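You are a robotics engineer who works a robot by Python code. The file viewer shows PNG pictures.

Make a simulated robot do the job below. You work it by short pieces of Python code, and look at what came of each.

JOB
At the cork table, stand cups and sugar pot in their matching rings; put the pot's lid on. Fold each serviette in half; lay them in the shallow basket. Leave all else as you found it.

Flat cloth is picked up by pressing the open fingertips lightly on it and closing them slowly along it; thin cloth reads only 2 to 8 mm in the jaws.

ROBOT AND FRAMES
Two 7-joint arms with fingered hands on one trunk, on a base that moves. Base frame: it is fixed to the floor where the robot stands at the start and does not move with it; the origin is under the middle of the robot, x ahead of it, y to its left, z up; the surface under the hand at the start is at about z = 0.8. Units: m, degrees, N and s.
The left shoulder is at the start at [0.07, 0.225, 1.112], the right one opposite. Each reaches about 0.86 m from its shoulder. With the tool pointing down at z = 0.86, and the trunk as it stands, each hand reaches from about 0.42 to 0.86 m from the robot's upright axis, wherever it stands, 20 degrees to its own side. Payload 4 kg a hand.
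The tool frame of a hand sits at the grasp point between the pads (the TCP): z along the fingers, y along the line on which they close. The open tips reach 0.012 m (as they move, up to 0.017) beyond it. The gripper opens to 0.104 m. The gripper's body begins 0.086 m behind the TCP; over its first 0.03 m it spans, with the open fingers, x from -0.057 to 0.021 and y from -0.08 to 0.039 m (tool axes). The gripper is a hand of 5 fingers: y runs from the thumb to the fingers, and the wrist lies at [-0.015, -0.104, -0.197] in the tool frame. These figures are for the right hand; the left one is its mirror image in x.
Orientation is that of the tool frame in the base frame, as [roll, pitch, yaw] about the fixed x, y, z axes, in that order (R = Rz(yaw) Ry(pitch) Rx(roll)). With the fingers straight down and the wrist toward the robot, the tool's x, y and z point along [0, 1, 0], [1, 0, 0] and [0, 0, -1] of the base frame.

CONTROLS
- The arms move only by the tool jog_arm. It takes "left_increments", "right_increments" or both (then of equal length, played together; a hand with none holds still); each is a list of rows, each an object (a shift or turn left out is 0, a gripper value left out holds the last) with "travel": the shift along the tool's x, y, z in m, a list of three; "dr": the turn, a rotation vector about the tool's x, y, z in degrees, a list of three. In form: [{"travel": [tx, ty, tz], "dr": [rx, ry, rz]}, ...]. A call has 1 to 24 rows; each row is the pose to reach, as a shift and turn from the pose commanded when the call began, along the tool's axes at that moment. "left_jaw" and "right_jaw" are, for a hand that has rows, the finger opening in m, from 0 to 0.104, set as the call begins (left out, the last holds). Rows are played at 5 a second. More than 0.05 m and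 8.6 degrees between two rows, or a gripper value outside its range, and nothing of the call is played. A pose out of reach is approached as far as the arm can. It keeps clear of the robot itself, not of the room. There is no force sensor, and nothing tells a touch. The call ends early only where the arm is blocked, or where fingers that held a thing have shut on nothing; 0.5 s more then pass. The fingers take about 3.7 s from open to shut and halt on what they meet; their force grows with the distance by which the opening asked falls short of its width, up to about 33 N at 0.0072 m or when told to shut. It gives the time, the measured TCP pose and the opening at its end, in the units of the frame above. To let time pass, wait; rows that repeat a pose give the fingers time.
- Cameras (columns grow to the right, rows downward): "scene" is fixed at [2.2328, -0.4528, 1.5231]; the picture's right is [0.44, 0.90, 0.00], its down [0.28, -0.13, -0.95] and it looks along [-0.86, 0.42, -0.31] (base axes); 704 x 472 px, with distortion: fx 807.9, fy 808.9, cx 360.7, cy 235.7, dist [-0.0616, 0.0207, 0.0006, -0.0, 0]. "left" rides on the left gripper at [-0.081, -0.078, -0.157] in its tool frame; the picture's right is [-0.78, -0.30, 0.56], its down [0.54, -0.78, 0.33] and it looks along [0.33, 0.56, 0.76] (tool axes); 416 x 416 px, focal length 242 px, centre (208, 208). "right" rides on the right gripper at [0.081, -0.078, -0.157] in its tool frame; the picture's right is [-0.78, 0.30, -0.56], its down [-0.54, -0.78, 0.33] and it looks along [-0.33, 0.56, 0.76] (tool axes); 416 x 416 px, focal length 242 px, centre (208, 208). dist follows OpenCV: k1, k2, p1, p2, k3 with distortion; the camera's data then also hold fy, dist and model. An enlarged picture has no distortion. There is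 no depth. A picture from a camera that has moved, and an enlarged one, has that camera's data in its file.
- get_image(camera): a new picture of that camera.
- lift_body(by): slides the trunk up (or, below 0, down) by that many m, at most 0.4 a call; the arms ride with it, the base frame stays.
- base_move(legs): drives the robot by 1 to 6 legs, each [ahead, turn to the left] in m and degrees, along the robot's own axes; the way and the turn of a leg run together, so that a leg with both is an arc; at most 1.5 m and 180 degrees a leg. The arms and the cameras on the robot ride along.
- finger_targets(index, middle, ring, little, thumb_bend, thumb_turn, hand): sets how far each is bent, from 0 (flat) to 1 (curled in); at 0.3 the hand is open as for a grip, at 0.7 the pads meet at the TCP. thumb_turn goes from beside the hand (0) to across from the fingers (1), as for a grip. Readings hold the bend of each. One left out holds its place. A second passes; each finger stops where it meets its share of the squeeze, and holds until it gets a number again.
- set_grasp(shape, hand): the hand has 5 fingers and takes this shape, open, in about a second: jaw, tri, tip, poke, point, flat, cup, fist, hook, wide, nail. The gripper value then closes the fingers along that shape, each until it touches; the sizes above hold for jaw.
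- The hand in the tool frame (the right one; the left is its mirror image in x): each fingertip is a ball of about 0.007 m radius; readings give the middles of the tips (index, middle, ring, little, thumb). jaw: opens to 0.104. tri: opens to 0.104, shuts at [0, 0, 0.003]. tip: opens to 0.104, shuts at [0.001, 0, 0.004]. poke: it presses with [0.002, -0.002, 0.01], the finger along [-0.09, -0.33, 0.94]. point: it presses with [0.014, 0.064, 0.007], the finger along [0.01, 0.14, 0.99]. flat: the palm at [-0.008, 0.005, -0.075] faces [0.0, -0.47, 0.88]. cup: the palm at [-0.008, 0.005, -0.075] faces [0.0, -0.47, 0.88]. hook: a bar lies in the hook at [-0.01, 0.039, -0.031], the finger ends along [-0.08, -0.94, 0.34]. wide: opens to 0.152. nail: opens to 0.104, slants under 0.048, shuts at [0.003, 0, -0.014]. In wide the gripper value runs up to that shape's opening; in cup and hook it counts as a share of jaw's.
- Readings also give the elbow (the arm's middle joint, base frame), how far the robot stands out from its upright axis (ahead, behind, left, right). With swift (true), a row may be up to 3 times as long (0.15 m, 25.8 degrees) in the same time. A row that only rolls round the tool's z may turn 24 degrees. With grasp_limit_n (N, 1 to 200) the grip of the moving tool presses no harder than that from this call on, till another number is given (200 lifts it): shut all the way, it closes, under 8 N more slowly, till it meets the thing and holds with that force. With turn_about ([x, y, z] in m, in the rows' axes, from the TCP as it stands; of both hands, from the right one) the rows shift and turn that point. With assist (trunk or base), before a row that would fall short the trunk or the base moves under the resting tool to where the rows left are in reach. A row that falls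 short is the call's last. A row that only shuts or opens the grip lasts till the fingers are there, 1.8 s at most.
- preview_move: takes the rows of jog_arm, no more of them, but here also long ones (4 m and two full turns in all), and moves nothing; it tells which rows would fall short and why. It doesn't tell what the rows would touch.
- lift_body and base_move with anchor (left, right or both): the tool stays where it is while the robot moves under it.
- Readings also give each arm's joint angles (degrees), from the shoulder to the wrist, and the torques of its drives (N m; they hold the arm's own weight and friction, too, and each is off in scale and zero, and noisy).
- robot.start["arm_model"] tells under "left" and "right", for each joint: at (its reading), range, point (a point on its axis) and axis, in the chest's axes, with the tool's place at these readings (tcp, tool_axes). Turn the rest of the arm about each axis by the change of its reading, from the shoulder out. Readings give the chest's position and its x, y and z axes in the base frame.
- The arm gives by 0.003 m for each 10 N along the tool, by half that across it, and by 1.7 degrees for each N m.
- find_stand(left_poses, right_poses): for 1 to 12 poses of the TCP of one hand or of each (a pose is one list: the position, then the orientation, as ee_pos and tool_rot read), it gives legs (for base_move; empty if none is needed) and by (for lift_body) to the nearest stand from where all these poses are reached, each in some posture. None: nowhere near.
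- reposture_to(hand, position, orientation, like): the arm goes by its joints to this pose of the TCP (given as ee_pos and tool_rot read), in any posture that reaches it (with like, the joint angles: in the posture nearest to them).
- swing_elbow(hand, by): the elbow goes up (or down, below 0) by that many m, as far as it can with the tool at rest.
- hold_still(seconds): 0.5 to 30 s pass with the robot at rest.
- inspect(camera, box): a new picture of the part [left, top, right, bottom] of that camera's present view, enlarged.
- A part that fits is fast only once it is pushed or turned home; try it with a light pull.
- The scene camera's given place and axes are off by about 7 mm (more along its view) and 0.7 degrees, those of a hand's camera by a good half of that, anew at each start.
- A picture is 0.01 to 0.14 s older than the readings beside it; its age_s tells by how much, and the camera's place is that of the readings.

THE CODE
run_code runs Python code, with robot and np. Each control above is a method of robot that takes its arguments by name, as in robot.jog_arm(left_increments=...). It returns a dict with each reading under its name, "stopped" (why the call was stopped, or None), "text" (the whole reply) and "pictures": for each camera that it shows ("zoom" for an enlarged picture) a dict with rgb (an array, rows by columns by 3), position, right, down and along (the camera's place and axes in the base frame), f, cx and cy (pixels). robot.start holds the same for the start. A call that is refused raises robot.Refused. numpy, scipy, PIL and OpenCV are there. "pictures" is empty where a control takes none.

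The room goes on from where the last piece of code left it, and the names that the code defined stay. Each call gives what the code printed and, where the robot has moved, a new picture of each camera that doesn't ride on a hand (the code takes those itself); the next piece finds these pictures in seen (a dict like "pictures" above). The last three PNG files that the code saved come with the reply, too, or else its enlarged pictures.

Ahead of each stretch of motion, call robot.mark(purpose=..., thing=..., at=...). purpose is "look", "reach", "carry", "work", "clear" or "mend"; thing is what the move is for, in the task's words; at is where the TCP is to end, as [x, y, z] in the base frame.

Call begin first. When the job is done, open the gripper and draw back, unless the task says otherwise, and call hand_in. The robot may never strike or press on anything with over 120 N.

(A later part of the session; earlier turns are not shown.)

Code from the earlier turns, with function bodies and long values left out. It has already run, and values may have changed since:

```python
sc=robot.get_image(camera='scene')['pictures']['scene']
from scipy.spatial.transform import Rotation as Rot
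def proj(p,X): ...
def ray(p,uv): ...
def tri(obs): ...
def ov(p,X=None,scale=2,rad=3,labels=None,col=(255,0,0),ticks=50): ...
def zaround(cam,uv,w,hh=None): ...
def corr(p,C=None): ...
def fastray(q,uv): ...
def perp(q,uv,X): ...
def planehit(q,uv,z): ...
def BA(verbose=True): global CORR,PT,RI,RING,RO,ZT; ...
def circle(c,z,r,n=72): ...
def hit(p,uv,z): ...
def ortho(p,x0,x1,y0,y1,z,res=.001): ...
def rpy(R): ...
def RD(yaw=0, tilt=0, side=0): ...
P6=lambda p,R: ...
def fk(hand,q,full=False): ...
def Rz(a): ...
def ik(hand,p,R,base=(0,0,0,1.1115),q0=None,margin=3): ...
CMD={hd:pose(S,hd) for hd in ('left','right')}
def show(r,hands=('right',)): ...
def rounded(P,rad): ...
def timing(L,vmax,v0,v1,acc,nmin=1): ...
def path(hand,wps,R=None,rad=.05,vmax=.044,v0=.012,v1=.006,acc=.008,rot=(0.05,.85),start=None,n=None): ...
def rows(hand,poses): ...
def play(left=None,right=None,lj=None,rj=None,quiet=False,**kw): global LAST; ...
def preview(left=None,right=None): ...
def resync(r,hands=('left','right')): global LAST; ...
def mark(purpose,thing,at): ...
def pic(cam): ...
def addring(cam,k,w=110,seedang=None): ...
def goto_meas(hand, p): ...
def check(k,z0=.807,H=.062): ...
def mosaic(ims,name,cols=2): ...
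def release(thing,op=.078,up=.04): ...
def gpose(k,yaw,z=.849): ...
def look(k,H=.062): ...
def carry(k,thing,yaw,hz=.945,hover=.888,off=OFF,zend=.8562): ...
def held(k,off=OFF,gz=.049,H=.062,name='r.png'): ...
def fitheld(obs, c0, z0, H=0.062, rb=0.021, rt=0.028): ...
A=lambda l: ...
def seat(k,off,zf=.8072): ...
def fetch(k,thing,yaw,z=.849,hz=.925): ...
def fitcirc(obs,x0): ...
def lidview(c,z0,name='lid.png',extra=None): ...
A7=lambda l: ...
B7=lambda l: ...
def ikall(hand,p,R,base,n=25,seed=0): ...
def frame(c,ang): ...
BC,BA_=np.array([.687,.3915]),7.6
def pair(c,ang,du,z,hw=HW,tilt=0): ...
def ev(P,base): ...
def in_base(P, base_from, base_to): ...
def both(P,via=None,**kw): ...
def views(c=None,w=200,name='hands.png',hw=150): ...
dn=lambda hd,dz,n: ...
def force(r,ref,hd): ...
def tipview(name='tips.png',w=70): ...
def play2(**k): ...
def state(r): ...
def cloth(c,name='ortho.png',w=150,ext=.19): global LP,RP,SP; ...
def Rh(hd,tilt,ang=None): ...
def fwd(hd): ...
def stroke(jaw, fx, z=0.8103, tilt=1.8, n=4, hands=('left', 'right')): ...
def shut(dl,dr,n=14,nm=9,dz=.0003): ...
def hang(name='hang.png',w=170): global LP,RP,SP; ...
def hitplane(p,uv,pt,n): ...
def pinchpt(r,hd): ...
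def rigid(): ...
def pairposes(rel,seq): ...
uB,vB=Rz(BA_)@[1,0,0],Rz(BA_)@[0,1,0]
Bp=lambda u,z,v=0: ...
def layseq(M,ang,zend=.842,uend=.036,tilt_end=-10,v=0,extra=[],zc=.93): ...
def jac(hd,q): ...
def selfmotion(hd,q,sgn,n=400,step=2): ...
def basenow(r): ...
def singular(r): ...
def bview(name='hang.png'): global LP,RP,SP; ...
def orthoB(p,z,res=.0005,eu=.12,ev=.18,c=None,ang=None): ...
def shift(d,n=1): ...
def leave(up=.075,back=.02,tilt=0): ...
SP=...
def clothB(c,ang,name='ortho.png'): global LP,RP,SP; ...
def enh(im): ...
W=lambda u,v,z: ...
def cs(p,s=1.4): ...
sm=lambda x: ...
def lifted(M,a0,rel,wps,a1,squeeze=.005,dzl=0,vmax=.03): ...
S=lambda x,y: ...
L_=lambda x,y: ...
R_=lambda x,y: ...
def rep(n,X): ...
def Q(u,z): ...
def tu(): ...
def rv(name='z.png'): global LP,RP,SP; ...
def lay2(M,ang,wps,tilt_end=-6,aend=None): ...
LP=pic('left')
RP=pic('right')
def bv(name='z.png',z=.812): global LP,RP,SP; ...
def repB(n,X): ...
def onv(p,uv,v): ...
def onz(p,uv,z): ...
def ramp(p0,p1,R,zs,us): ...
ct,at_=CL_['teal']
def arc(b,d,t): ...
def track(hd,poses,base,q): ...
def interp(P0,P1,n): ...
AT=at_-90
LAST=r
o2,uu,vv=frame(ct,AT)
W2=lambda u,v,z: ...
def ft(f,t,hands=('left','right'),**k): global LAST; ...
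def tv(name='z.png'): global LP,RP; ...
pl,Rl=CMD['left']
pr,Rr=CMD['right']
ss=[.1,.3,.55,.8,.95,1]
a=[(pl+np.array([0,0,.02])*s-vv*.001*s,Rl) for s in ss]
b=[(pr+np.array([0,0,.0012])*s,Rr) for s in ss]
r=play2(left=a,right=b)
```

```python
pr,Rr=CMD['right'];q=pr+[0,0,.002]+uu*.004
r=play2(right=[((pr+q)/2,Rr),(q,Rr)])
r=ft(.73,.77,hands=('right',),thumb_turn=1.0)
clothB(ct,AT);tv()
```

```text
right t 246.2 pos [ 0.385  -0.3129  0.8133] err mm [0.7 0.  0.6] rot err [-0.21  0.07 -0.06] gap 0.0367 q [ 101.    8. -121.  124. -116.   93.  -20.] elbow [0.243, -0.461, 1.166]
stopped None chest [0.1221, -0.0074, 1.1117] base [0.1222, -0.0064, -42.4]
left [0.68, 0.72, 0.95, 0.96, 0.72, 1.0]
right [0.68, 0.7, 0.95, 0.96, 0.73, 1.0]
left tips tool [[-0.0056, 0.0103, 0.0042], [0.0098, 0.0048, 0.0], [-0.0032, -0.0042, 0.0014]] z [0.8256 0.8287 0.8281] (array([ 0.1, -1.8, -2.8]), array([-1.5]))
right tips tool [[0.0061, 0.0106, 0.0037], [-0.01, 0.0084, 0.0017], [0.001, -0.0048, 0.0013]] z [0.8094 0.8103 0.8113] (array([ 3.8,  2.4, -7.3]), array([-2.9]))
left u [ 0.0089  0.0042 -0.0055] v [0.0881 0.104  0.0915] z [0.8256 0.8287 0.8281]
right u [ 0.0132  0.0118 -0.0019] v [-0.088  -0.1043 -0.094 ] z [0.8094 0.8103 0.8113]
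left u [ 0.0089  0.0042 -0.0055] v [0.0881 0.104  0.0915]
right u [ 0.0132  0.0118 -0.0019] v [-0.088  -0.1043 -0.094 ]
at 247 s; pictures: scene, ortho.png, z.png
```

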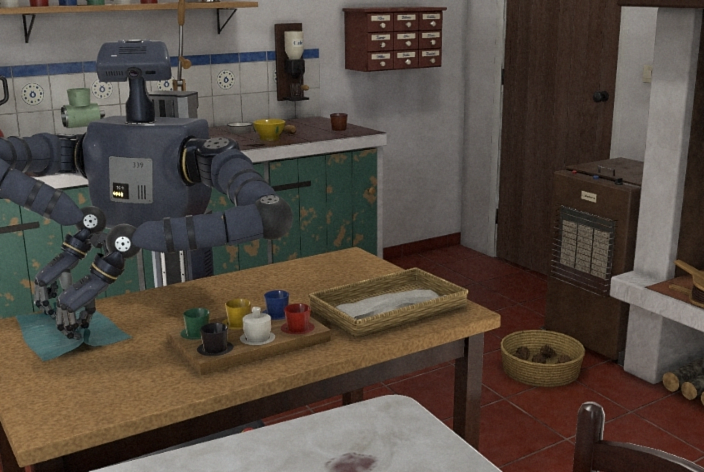

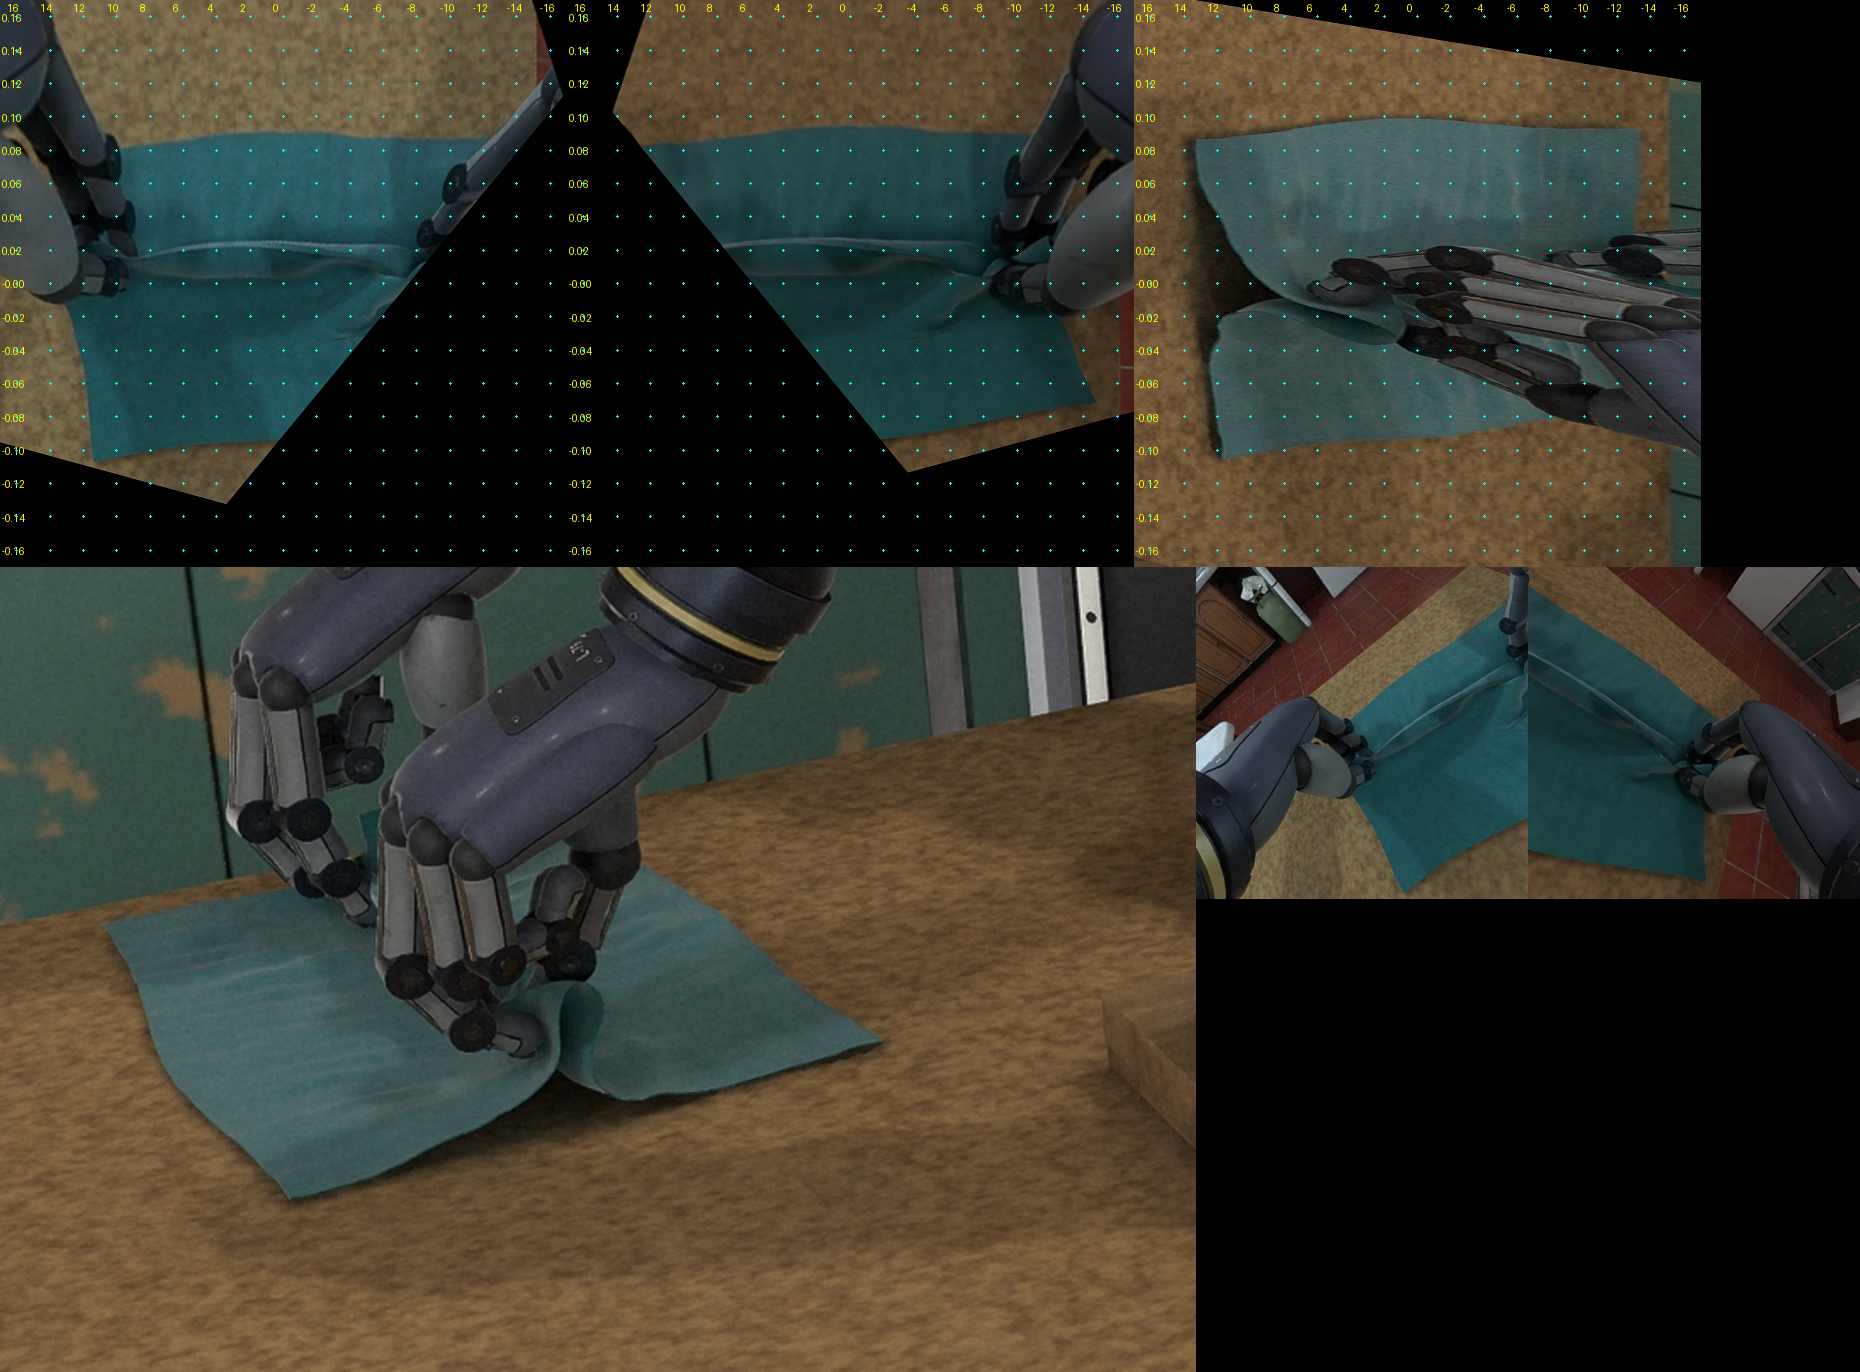

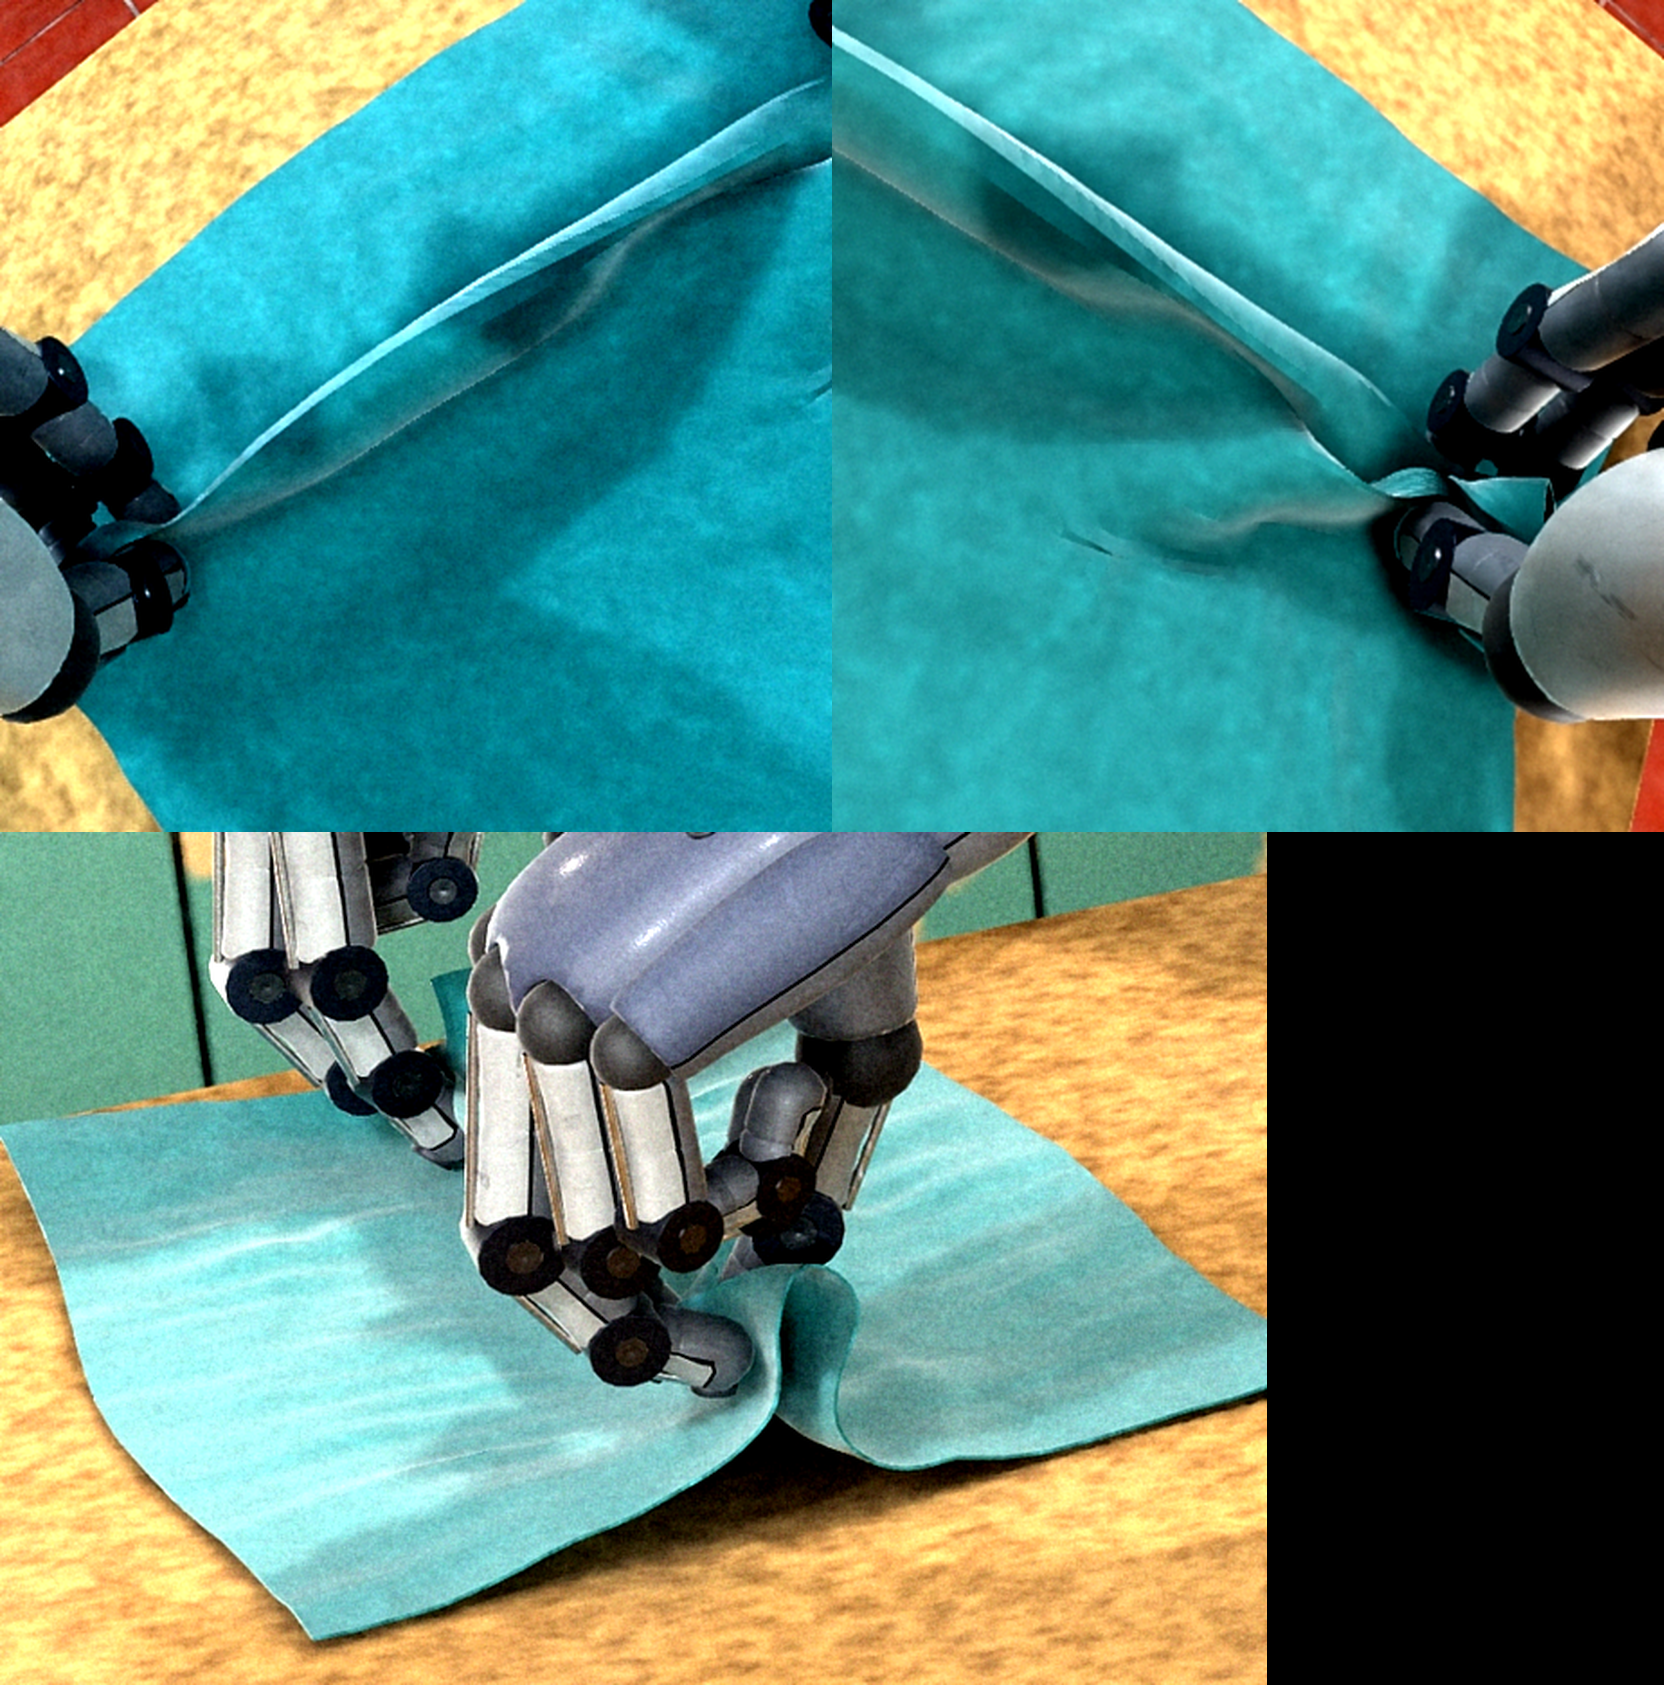

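```python
M,a1,rel=rigid();print(M,a1)
bn=basenow(LAST);b2_=arc(bn,0,65.5);print(bn,b2_)
Mt=np.array([.485,.325,1.0]);at2=7.6
Mn=np.r_[bn[:2],0]+Rz(-65.5)@(Mt-np.r_[bn[:2],0]);print(Mn)
a,b=lifted(M,a1,rel,[M+[0,0,.12],Mn],at2-65.5,squeeze=.002,dzl=0,vmax=.03)
pv=preview(a,b);print(len(a),pv)
for hd,s_ in (('left',a),('right',b)): print(track(hd,s_[::3]+s_[-1:],bn,np.array(LAST[hd+'_joint angles'])))
if pv.startswith('every'):
    mark('work','teal serviette',a[-1][0])
    r=play2(left=a,right=b);state(r);hang()
```

```text
[ 0.4782 -0.303   0.8191] -82.55721895323111
[  0.1222  -0.0073 -42.2926   1.1117] [ 0.1222 -0.0073 23.2074  1.1117]
[ 0.575  -0.1996  1.    ]
16 every row is in reach
left fingertips at the last pose, as now bent (base frame): [[0.653, -0.16, 1.007], [0.665, -0.147, 1.01], [0.676, -0.128, 1.063], [0.685, -0.121, 1.069], [0.649, -0.146, 1.008]]
right fingertips at the last pose, as now bent (base frame): [[0.506, -0.252, 0.99], [0.489, -0.258, 0.992], [0.467, -0.256, 1.047], [0.457, -0.262, 1.053], [0.493, -0.243, 0.993]]
(array([ 89.6583,  71.7202, -71.3932, 120.3697,  83.7302, -71.2689,  31.6377]), np.float64(0.0004051927923298095), array([0.6219, 0.2575, 1.1176]))
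(array([ 123.3034,    2.7253, -104.0717,  110.0981,  -97.1927,   83.2282,  -57.9318]), np.float64(0.0006526370645492816), array([ 0.231 , -0.4059,  1.2891]))
left t 251.0 pos [ 0.6538 -0.148   1.0107] err mm [-0.2  0.2  0.5] rot err [-0.13  0.04  0.09] gap 0.0 q [ 91.  72. -73. 121.  84. -71.  32.] elbow [0.621, 0.259, 1.121]
right t 251.0 pos [ 0.4949 -0.2469  0.9936] err mm [0.  0.2 0.1] rot err [ 0.   0.  -0.1] gap 0.0 q [ 118.    4. -100.  110. -101.   88.  -58.] elbow [0.238, -0.419, 1.267]
stopped None chest [0.1223, -0.0072, 1.1131] base [0.1222, -0.0064, -42.4]
left tips tool [[-0.0056, 0.0103, 0.0042], [0.0098, 0.0048, 0.0], [-0.0032, -0.0042, 0.0014]] z [1.007  1.0101 1.0095] (array([-3.8, -0.4,  3.5]), array([1.1]))
right tips tool [[0.0067, 0.0103, 0.0038], [-0.0105, 0.0054, 0.0005], [0.0021, -0.0036, 0.0008]] z [0.9904 0.9924 0.9929] (array([-1.4,  1. , -3.9]), array([-5.2]))
at 251 s; pictures: scene, hang.png
```

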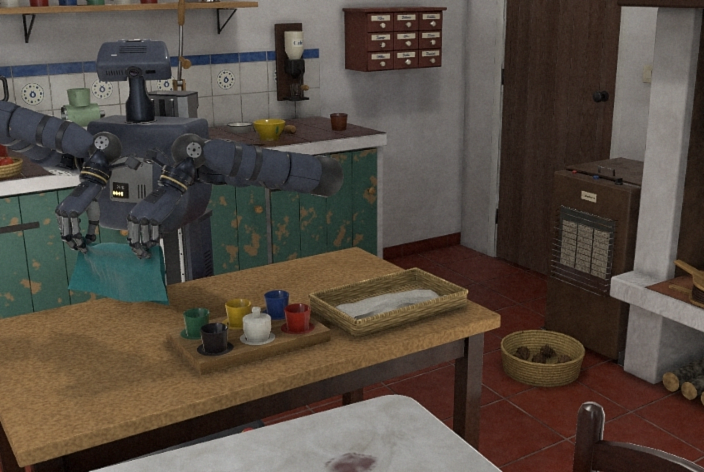

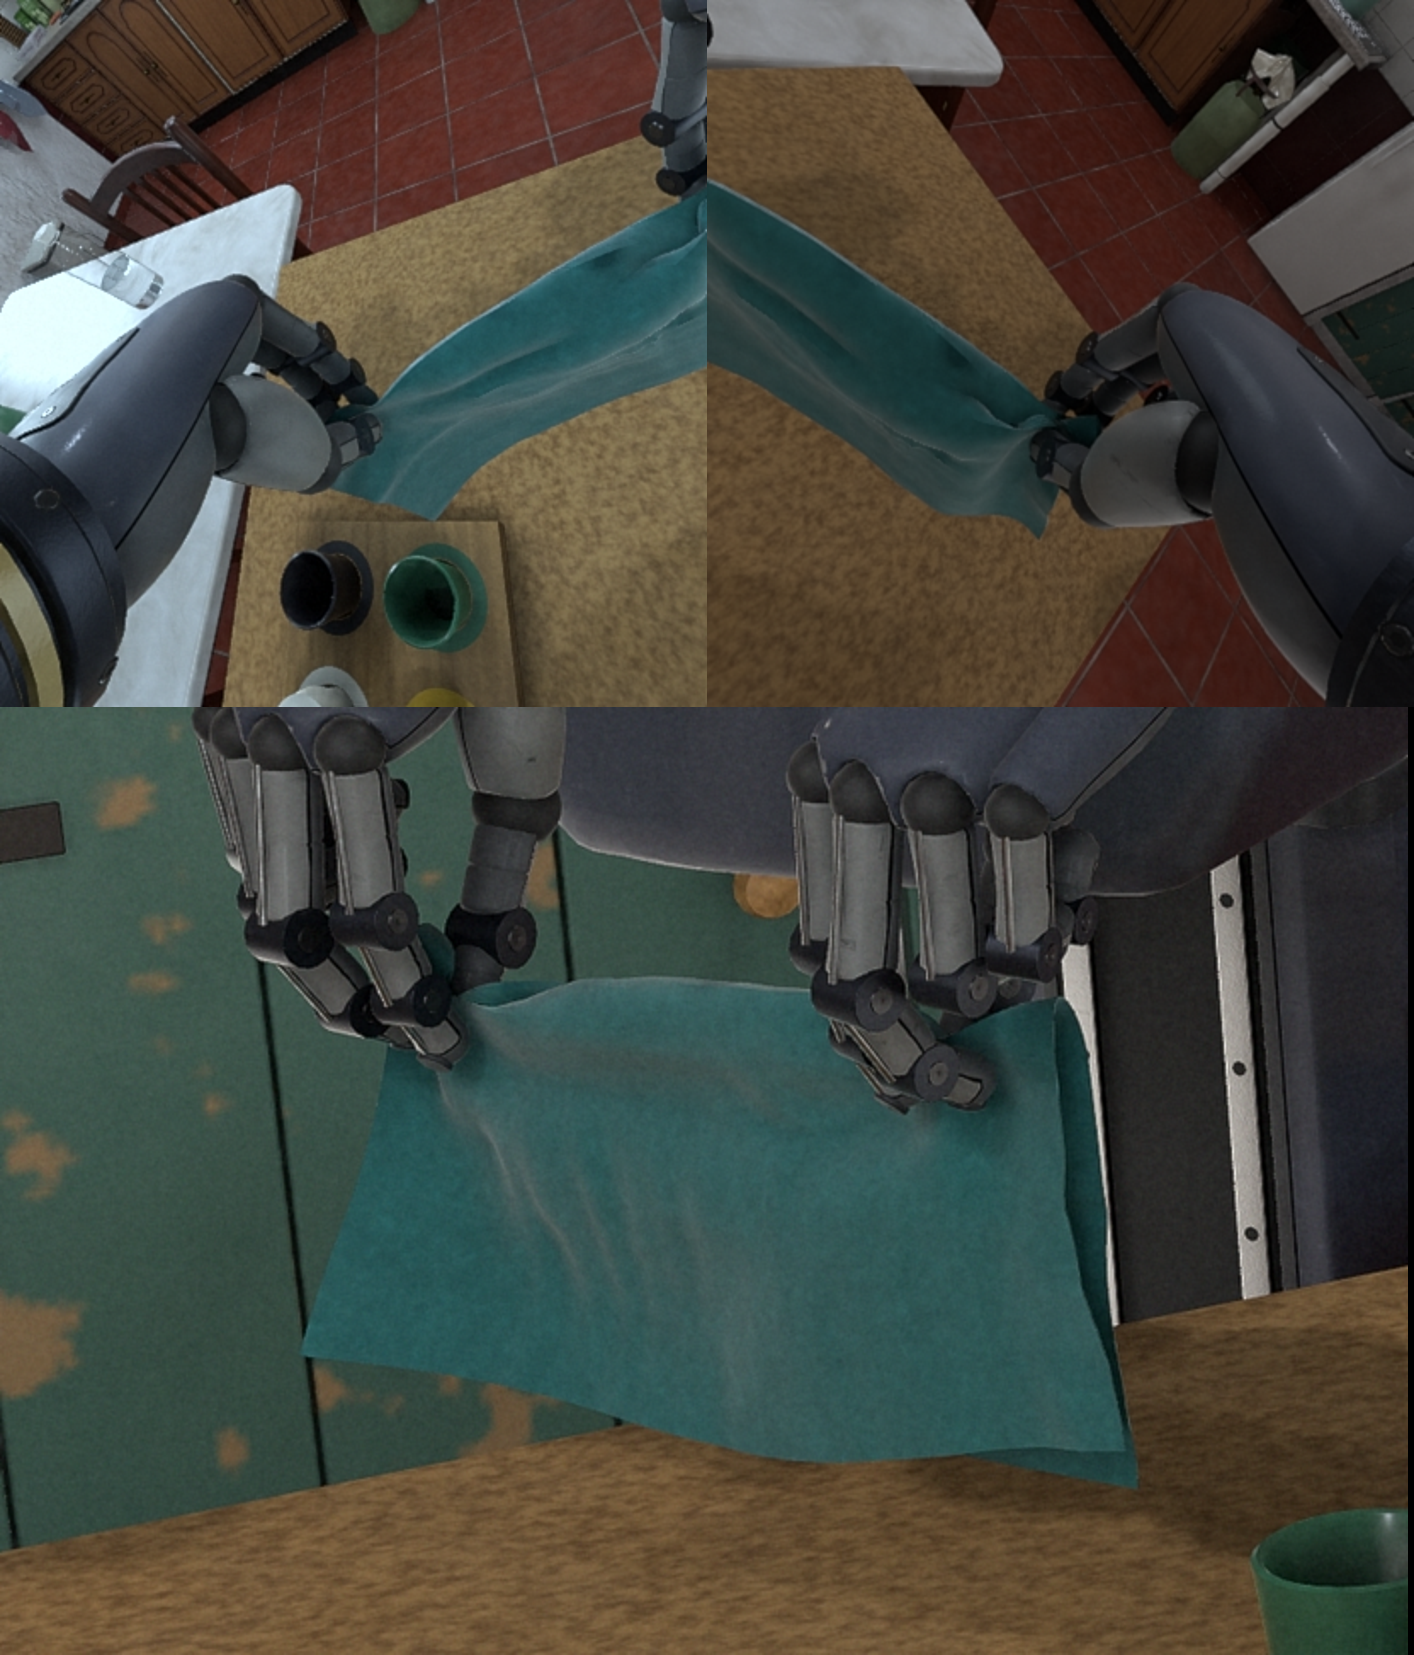

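```python
cS,cL,cR=corr(SP),corr(LP),corr(RP)
M,a0,rel=rigid();uu,vv=Rz(a0)@[1,0,0],Rz(a0)@[0,1,0]
Xn,res=tri([S(1137,1487),L_(433,519)]);rep('nl',Xn);print(Xn,res,np.linalg.norm(Xn[:2]-bn[:2]))
X,res=tri([S(302,1354),R_(1041,540)]);rep('r',X);print(res)
for n,xy in [('fr',(302,1354)),('fl',(1124,1451)),('cl',(1055,998)),('mid top',(660,978)),('far mid',(790,1460))]:
    p,uv=S(*xy);d=ray(p,uv)[0];P0=np.array(p['position'])
    t=((M-P0)@uu)/(d@uu);rep(n,P0+t*d)
if Xn[2]>.885:
    mark('carry','teal serviette',Bp(.04,.84,.09))
    r=robot.base_move(legs=[[0,65.5]]);resync(r);show(r,['left','right'])
    LP=pic('left');RP=pic('right')
    mosaic([orthoB(p,.843,.0005,.14,.19) for p in (LP,RP)]+[ov(LP,scale=1.7),ov(RP,scale=1.7)],'z.png')
```

```text
nl u -0.029 v 0.115 z -0.108
[ 0.657  -0.1135  0.8922] [0.0006 0.0006] 0.545239856564433
r u -0.010 v -0.167 z -0.124
[0.0105 0.0105]
fr u -0.000 v -0.169 z -0.117
fl u 0.000 v 0.140 z -0.083
cl u 0.000 v 0.130 z 0.033
mid top u -0.000 v -0.011 z 0.016
far mid u -0.000 v 0.020 z -0.110
left t 254.5 pos [0.4641 0.4242 1.0103] err mm [0. 0. 0.] rot err [0. 0. 0.] gap 0.0 q [ 91.  72. -73. 120.  84. -71.  32.] elbow [0.078, 0.557, 1.12]
right t 254.5 pos [0.491  0.2387 0.9932] err mm [0. 0. 0.] rot err [0. 0. 0.] gap 0.0 q [ 118.    4. -100.  110. -101.   88.  -58.] elbow [0.546, -0.066, 1.266]
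stopped None chest [0.1223, -0.0072, 1.1131] base [0.1198, -0.0114, 24.2]
at 255 s; pictures: scene, z.png
```

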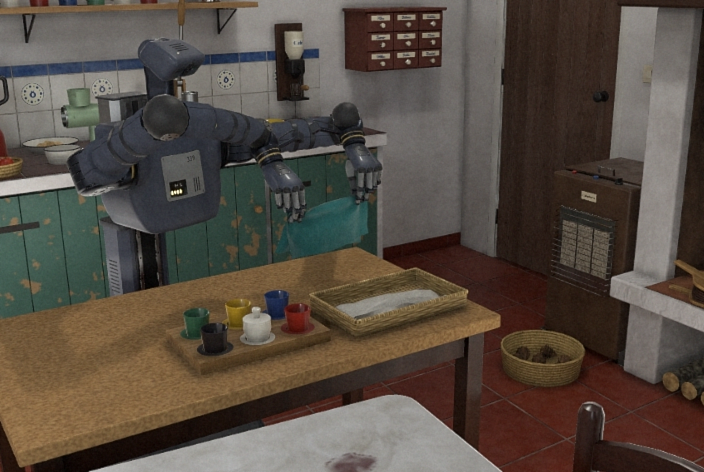

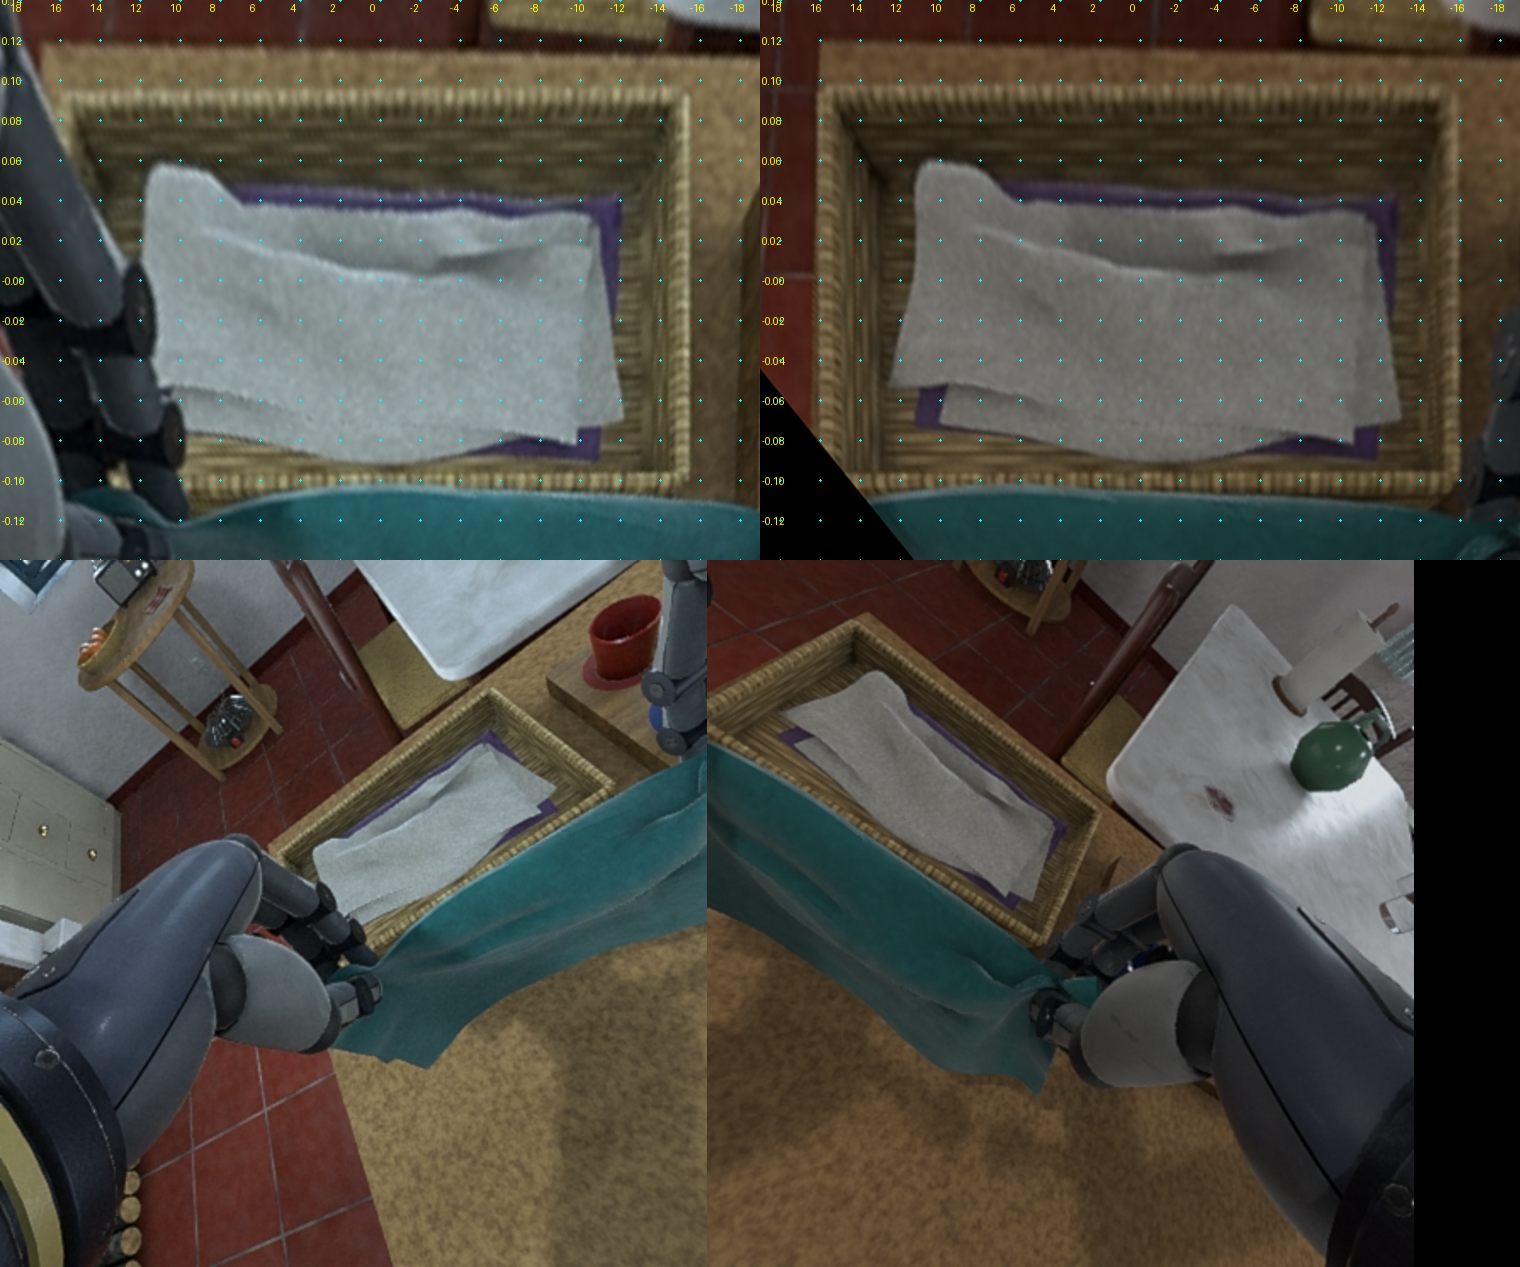

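```python
M,a0,rel=rigid();print(M,a0,(M-Bp(0,0))@uB,(M-Bp(0,0))@vB)
vv_=.004
def lay3(M,ang,wps,tilt_end,aend):
    D=rounded([M]+wps,.04);s=np.r_[0,np.cumsum(np.linalg.norm(np.diff(D,axis=0),axis=1))];L=s[-1]
    ss=timing(L,.02,.006,.004,.002)
    return [(np.array([np.interp(x,s,D[:,k]) for k in range(3)]),ang+(aend-ang)*sm(x/(.5*L)),tilt_end*sm((x-.4*L)/(.6*L))) for x in ss],ss/L
sq,fr=lay3(M,a0,[Bp(-.125,.94,vv_),Bp(-.065,.918,vv_),Bp(-.005,.877,vv_),Bp(.038,.839,vv_)],-16,BA_)
a,b=pairposes(rel,sq)
for i,x in enumerate(fr):
    w=.005*sm((x-.5)/.5);a[i]=(a[i][0]-[0,0,w],a[i][1]);b[i]=(b[i][0]+[0,0,w],b[i][1])
pv=preview(a,b);print(len(a),pv)
if pv.startswith('every') and len(a)<=24:
    mark('carry','teal serviette',a[-1][0])
    r=play2(left=a,right=b);state(r);bv(z=.818)
```

```text
[0.4795 0.3315 1.0002] 8.401364385117544 -0.21366037509808047 -0.03206194994644904
21 every row is in reach
left fingertips at the last pose, as now bent (base frame): [[0.722, 0.488, 0.838], [0.716, 0.504, 0.842], [0.718, 0.524, 0.897], [0.717, 0.535, 0.903], [0.709, 0.49, 0.844]]
right fingertips at the last pose, as now bent (base frame): [[0.74, 0.315, 0.832], [0.738, 0.298, 0.835], [0.744, 0.28, 0.891], [0.747, 0.269, 0.897], [0.728, 0.309, 0.838]]
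left t 259.6 pos [0.7113 0.4928 0.8443] err mm [-1.6 -1.   0.1] rot err [ 0.11 -0.11 -0.18] gap 0.0 q [ 85.   5. -86.   3. 100. -67. -24.] elbow [0.392, 0.368, 1.088]
right t 259.6 pos [0.7321 0.3075 0.838 ] err mm [-0.5  0.2  0.1] rot err [ 0.03 -0.14  0.16] gap 0.0 q [  87.   -4.  -98.   41. -104.   68. -114.] elbow [0.559, -0.011, 1.094]
stopped None chest [0.1217, -0.0066, 1.1161] base [0.1198, -0.0115, 24.1]
left tips tool [[-0.0056, 0.0103, 0.0042], [0.0098, 0.0048, 0.0], [-0.0032, -0.0042, 0.0014]] z [0.8381 0.8422 0.8443] (array([  2.2,  -2.1, -11.2]), array([-9.1]))
right tips tool [[0.0063, 0.0099, 0.0028], [-0.0105, 0.0054, 0.0005], [0.0021, -0.0036, 0.0008]] z [0.8332 0.8353 0.8383] (array([  2. ,   0.8, -13.6]), array([-12.]))
at 260 s; pictures: scene, z.png
```

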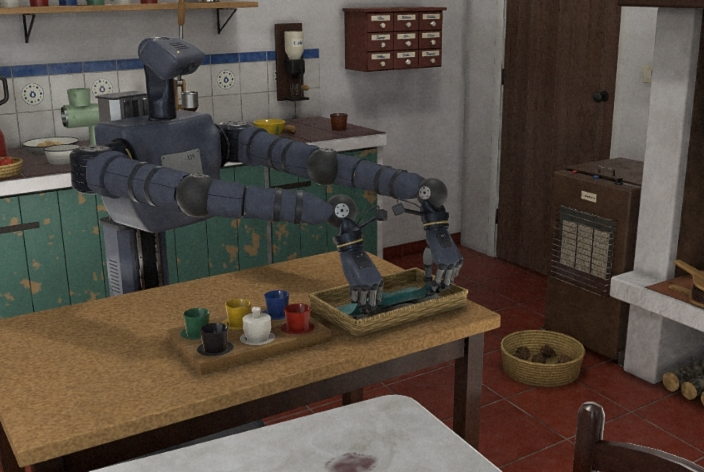

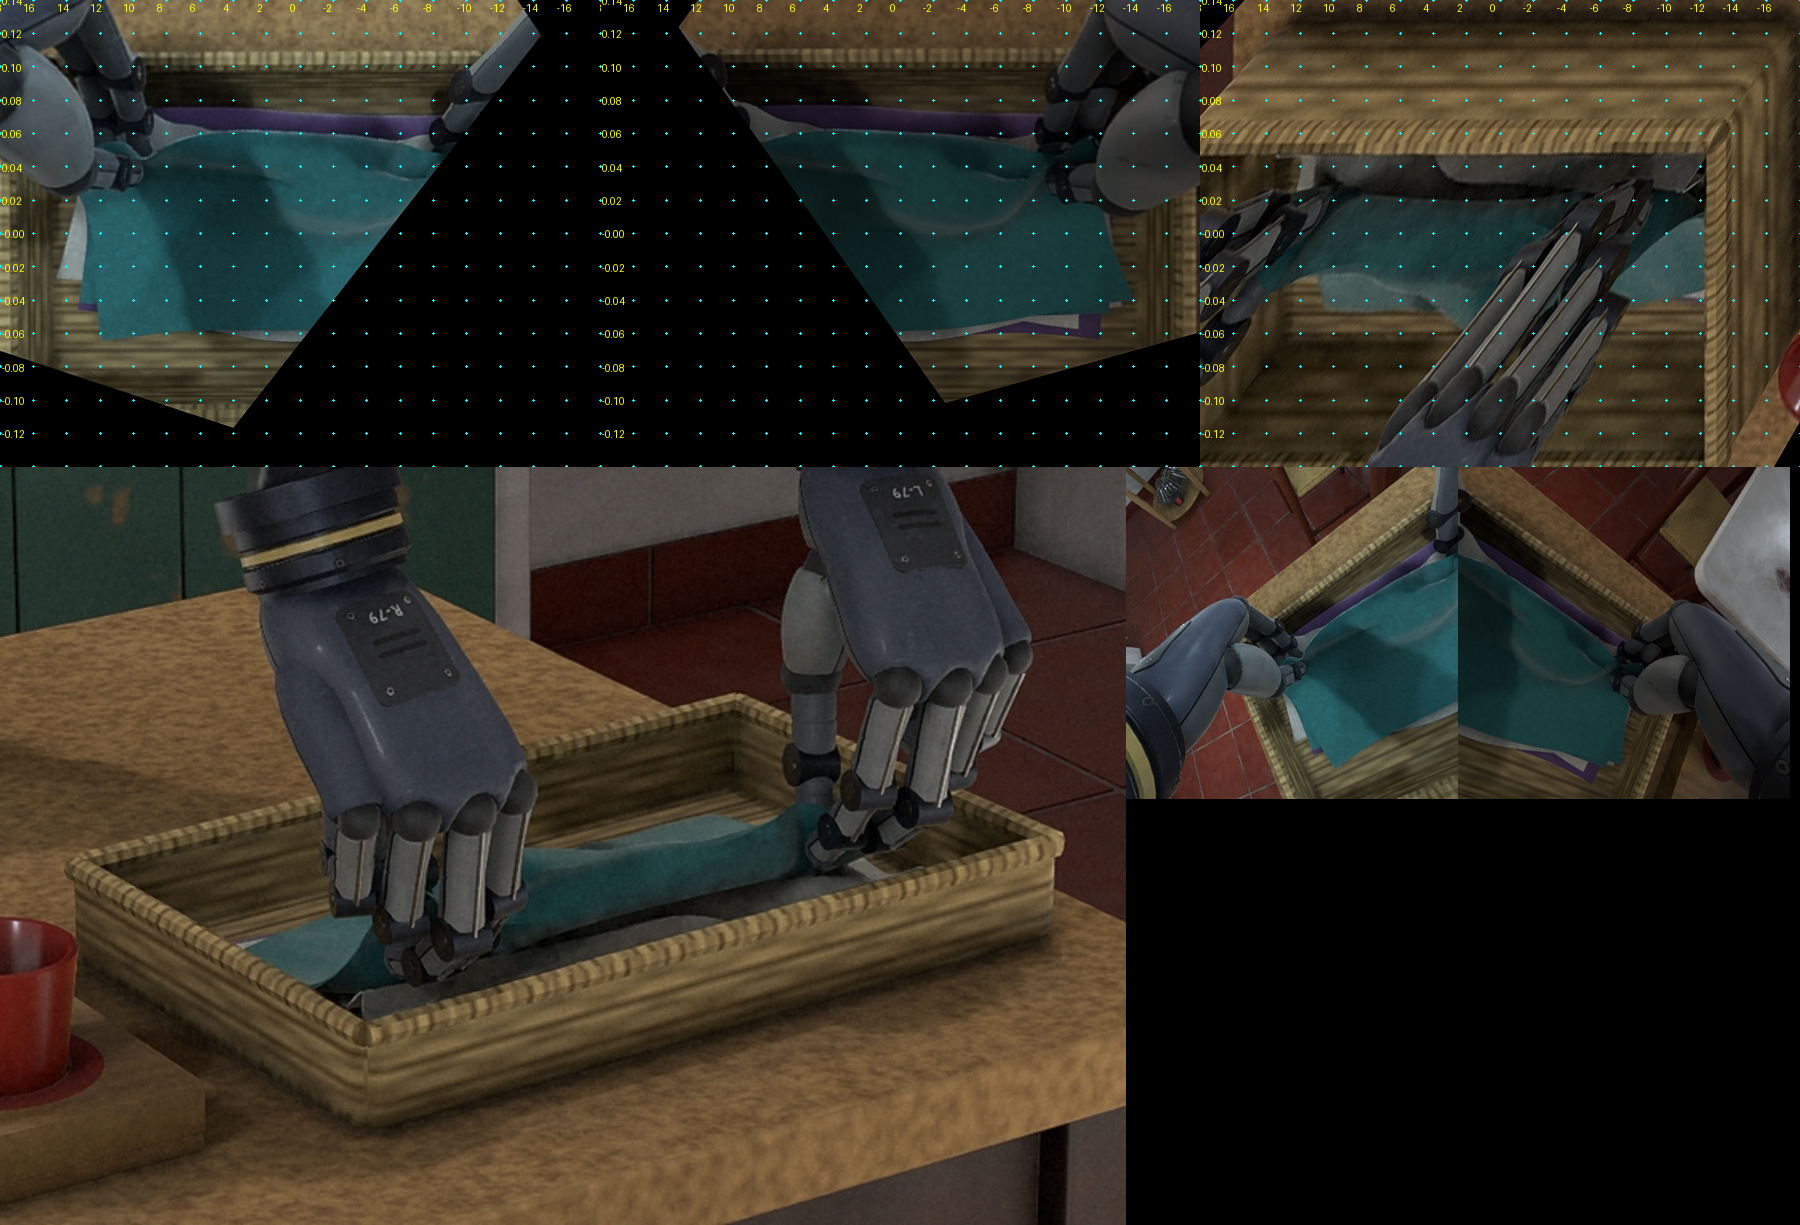

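```python
mark('clear','teal serviette',CMD['left'][0]+[0,0,.08])
out={}
for hd in CMD:
    p0,R0=CMD[hd]
    out[hd]=[(p0+(-uB*.003+[0,0,.005])*s,Rot.from_rotvec(-vB*np.radians(9*s)).as_matrix()@R0) for s in (.1,.3,.55,.8,.95,1)]
r=play2(left=out['left'],right=out['right'],lj=.026,rj=.026);state(r);bv(z=.82)
```

```text
left t 261.3 pos [0.7108 0.4927 0.8491] err mm [ 0.9 -0.7 -0.1] rot err [-0.03  0.09 -0.14] gap 0.0285 q [ 84.  25. -89.  43.  94. -54.  -4.] elbow [0.323, 0.463, 1.084]
right t 261.3 pos [0.7296 0.3071 0.8432] err mm [0.  0.2 0.3] rot err [-0.09  0.17  0.01] gap 0.0283 q [  87.   -0.  -99.   54. -116.   68. -102.] elbow [0.57, -0.03, 1.096]
stopped None chest [0.1223, -0.0071, 1.1169] base [0.1198, -0.0114, 24.1]
left tips tool [[-0.0084, 0.0197, 0.004], [0.009, 0.0197, 0.0041], [0.0004, -0.0223, 0.0033]] z [0.8436 0.8421 0.8483] (array([ 2.7, -2.3, -8.9]), array([-6.4]))
right tips tool [[0.0088, 0.0201, 0.0046], [-0.0093, 0.0212, 0.0028], [0.0002, -0.0209, 0.0031]] z [0.837  0.8373 0.8425] (array([  2.3,   0.4, -11.2]), array([-9.4]))
at 261 s; pictures: scene, z.png
```

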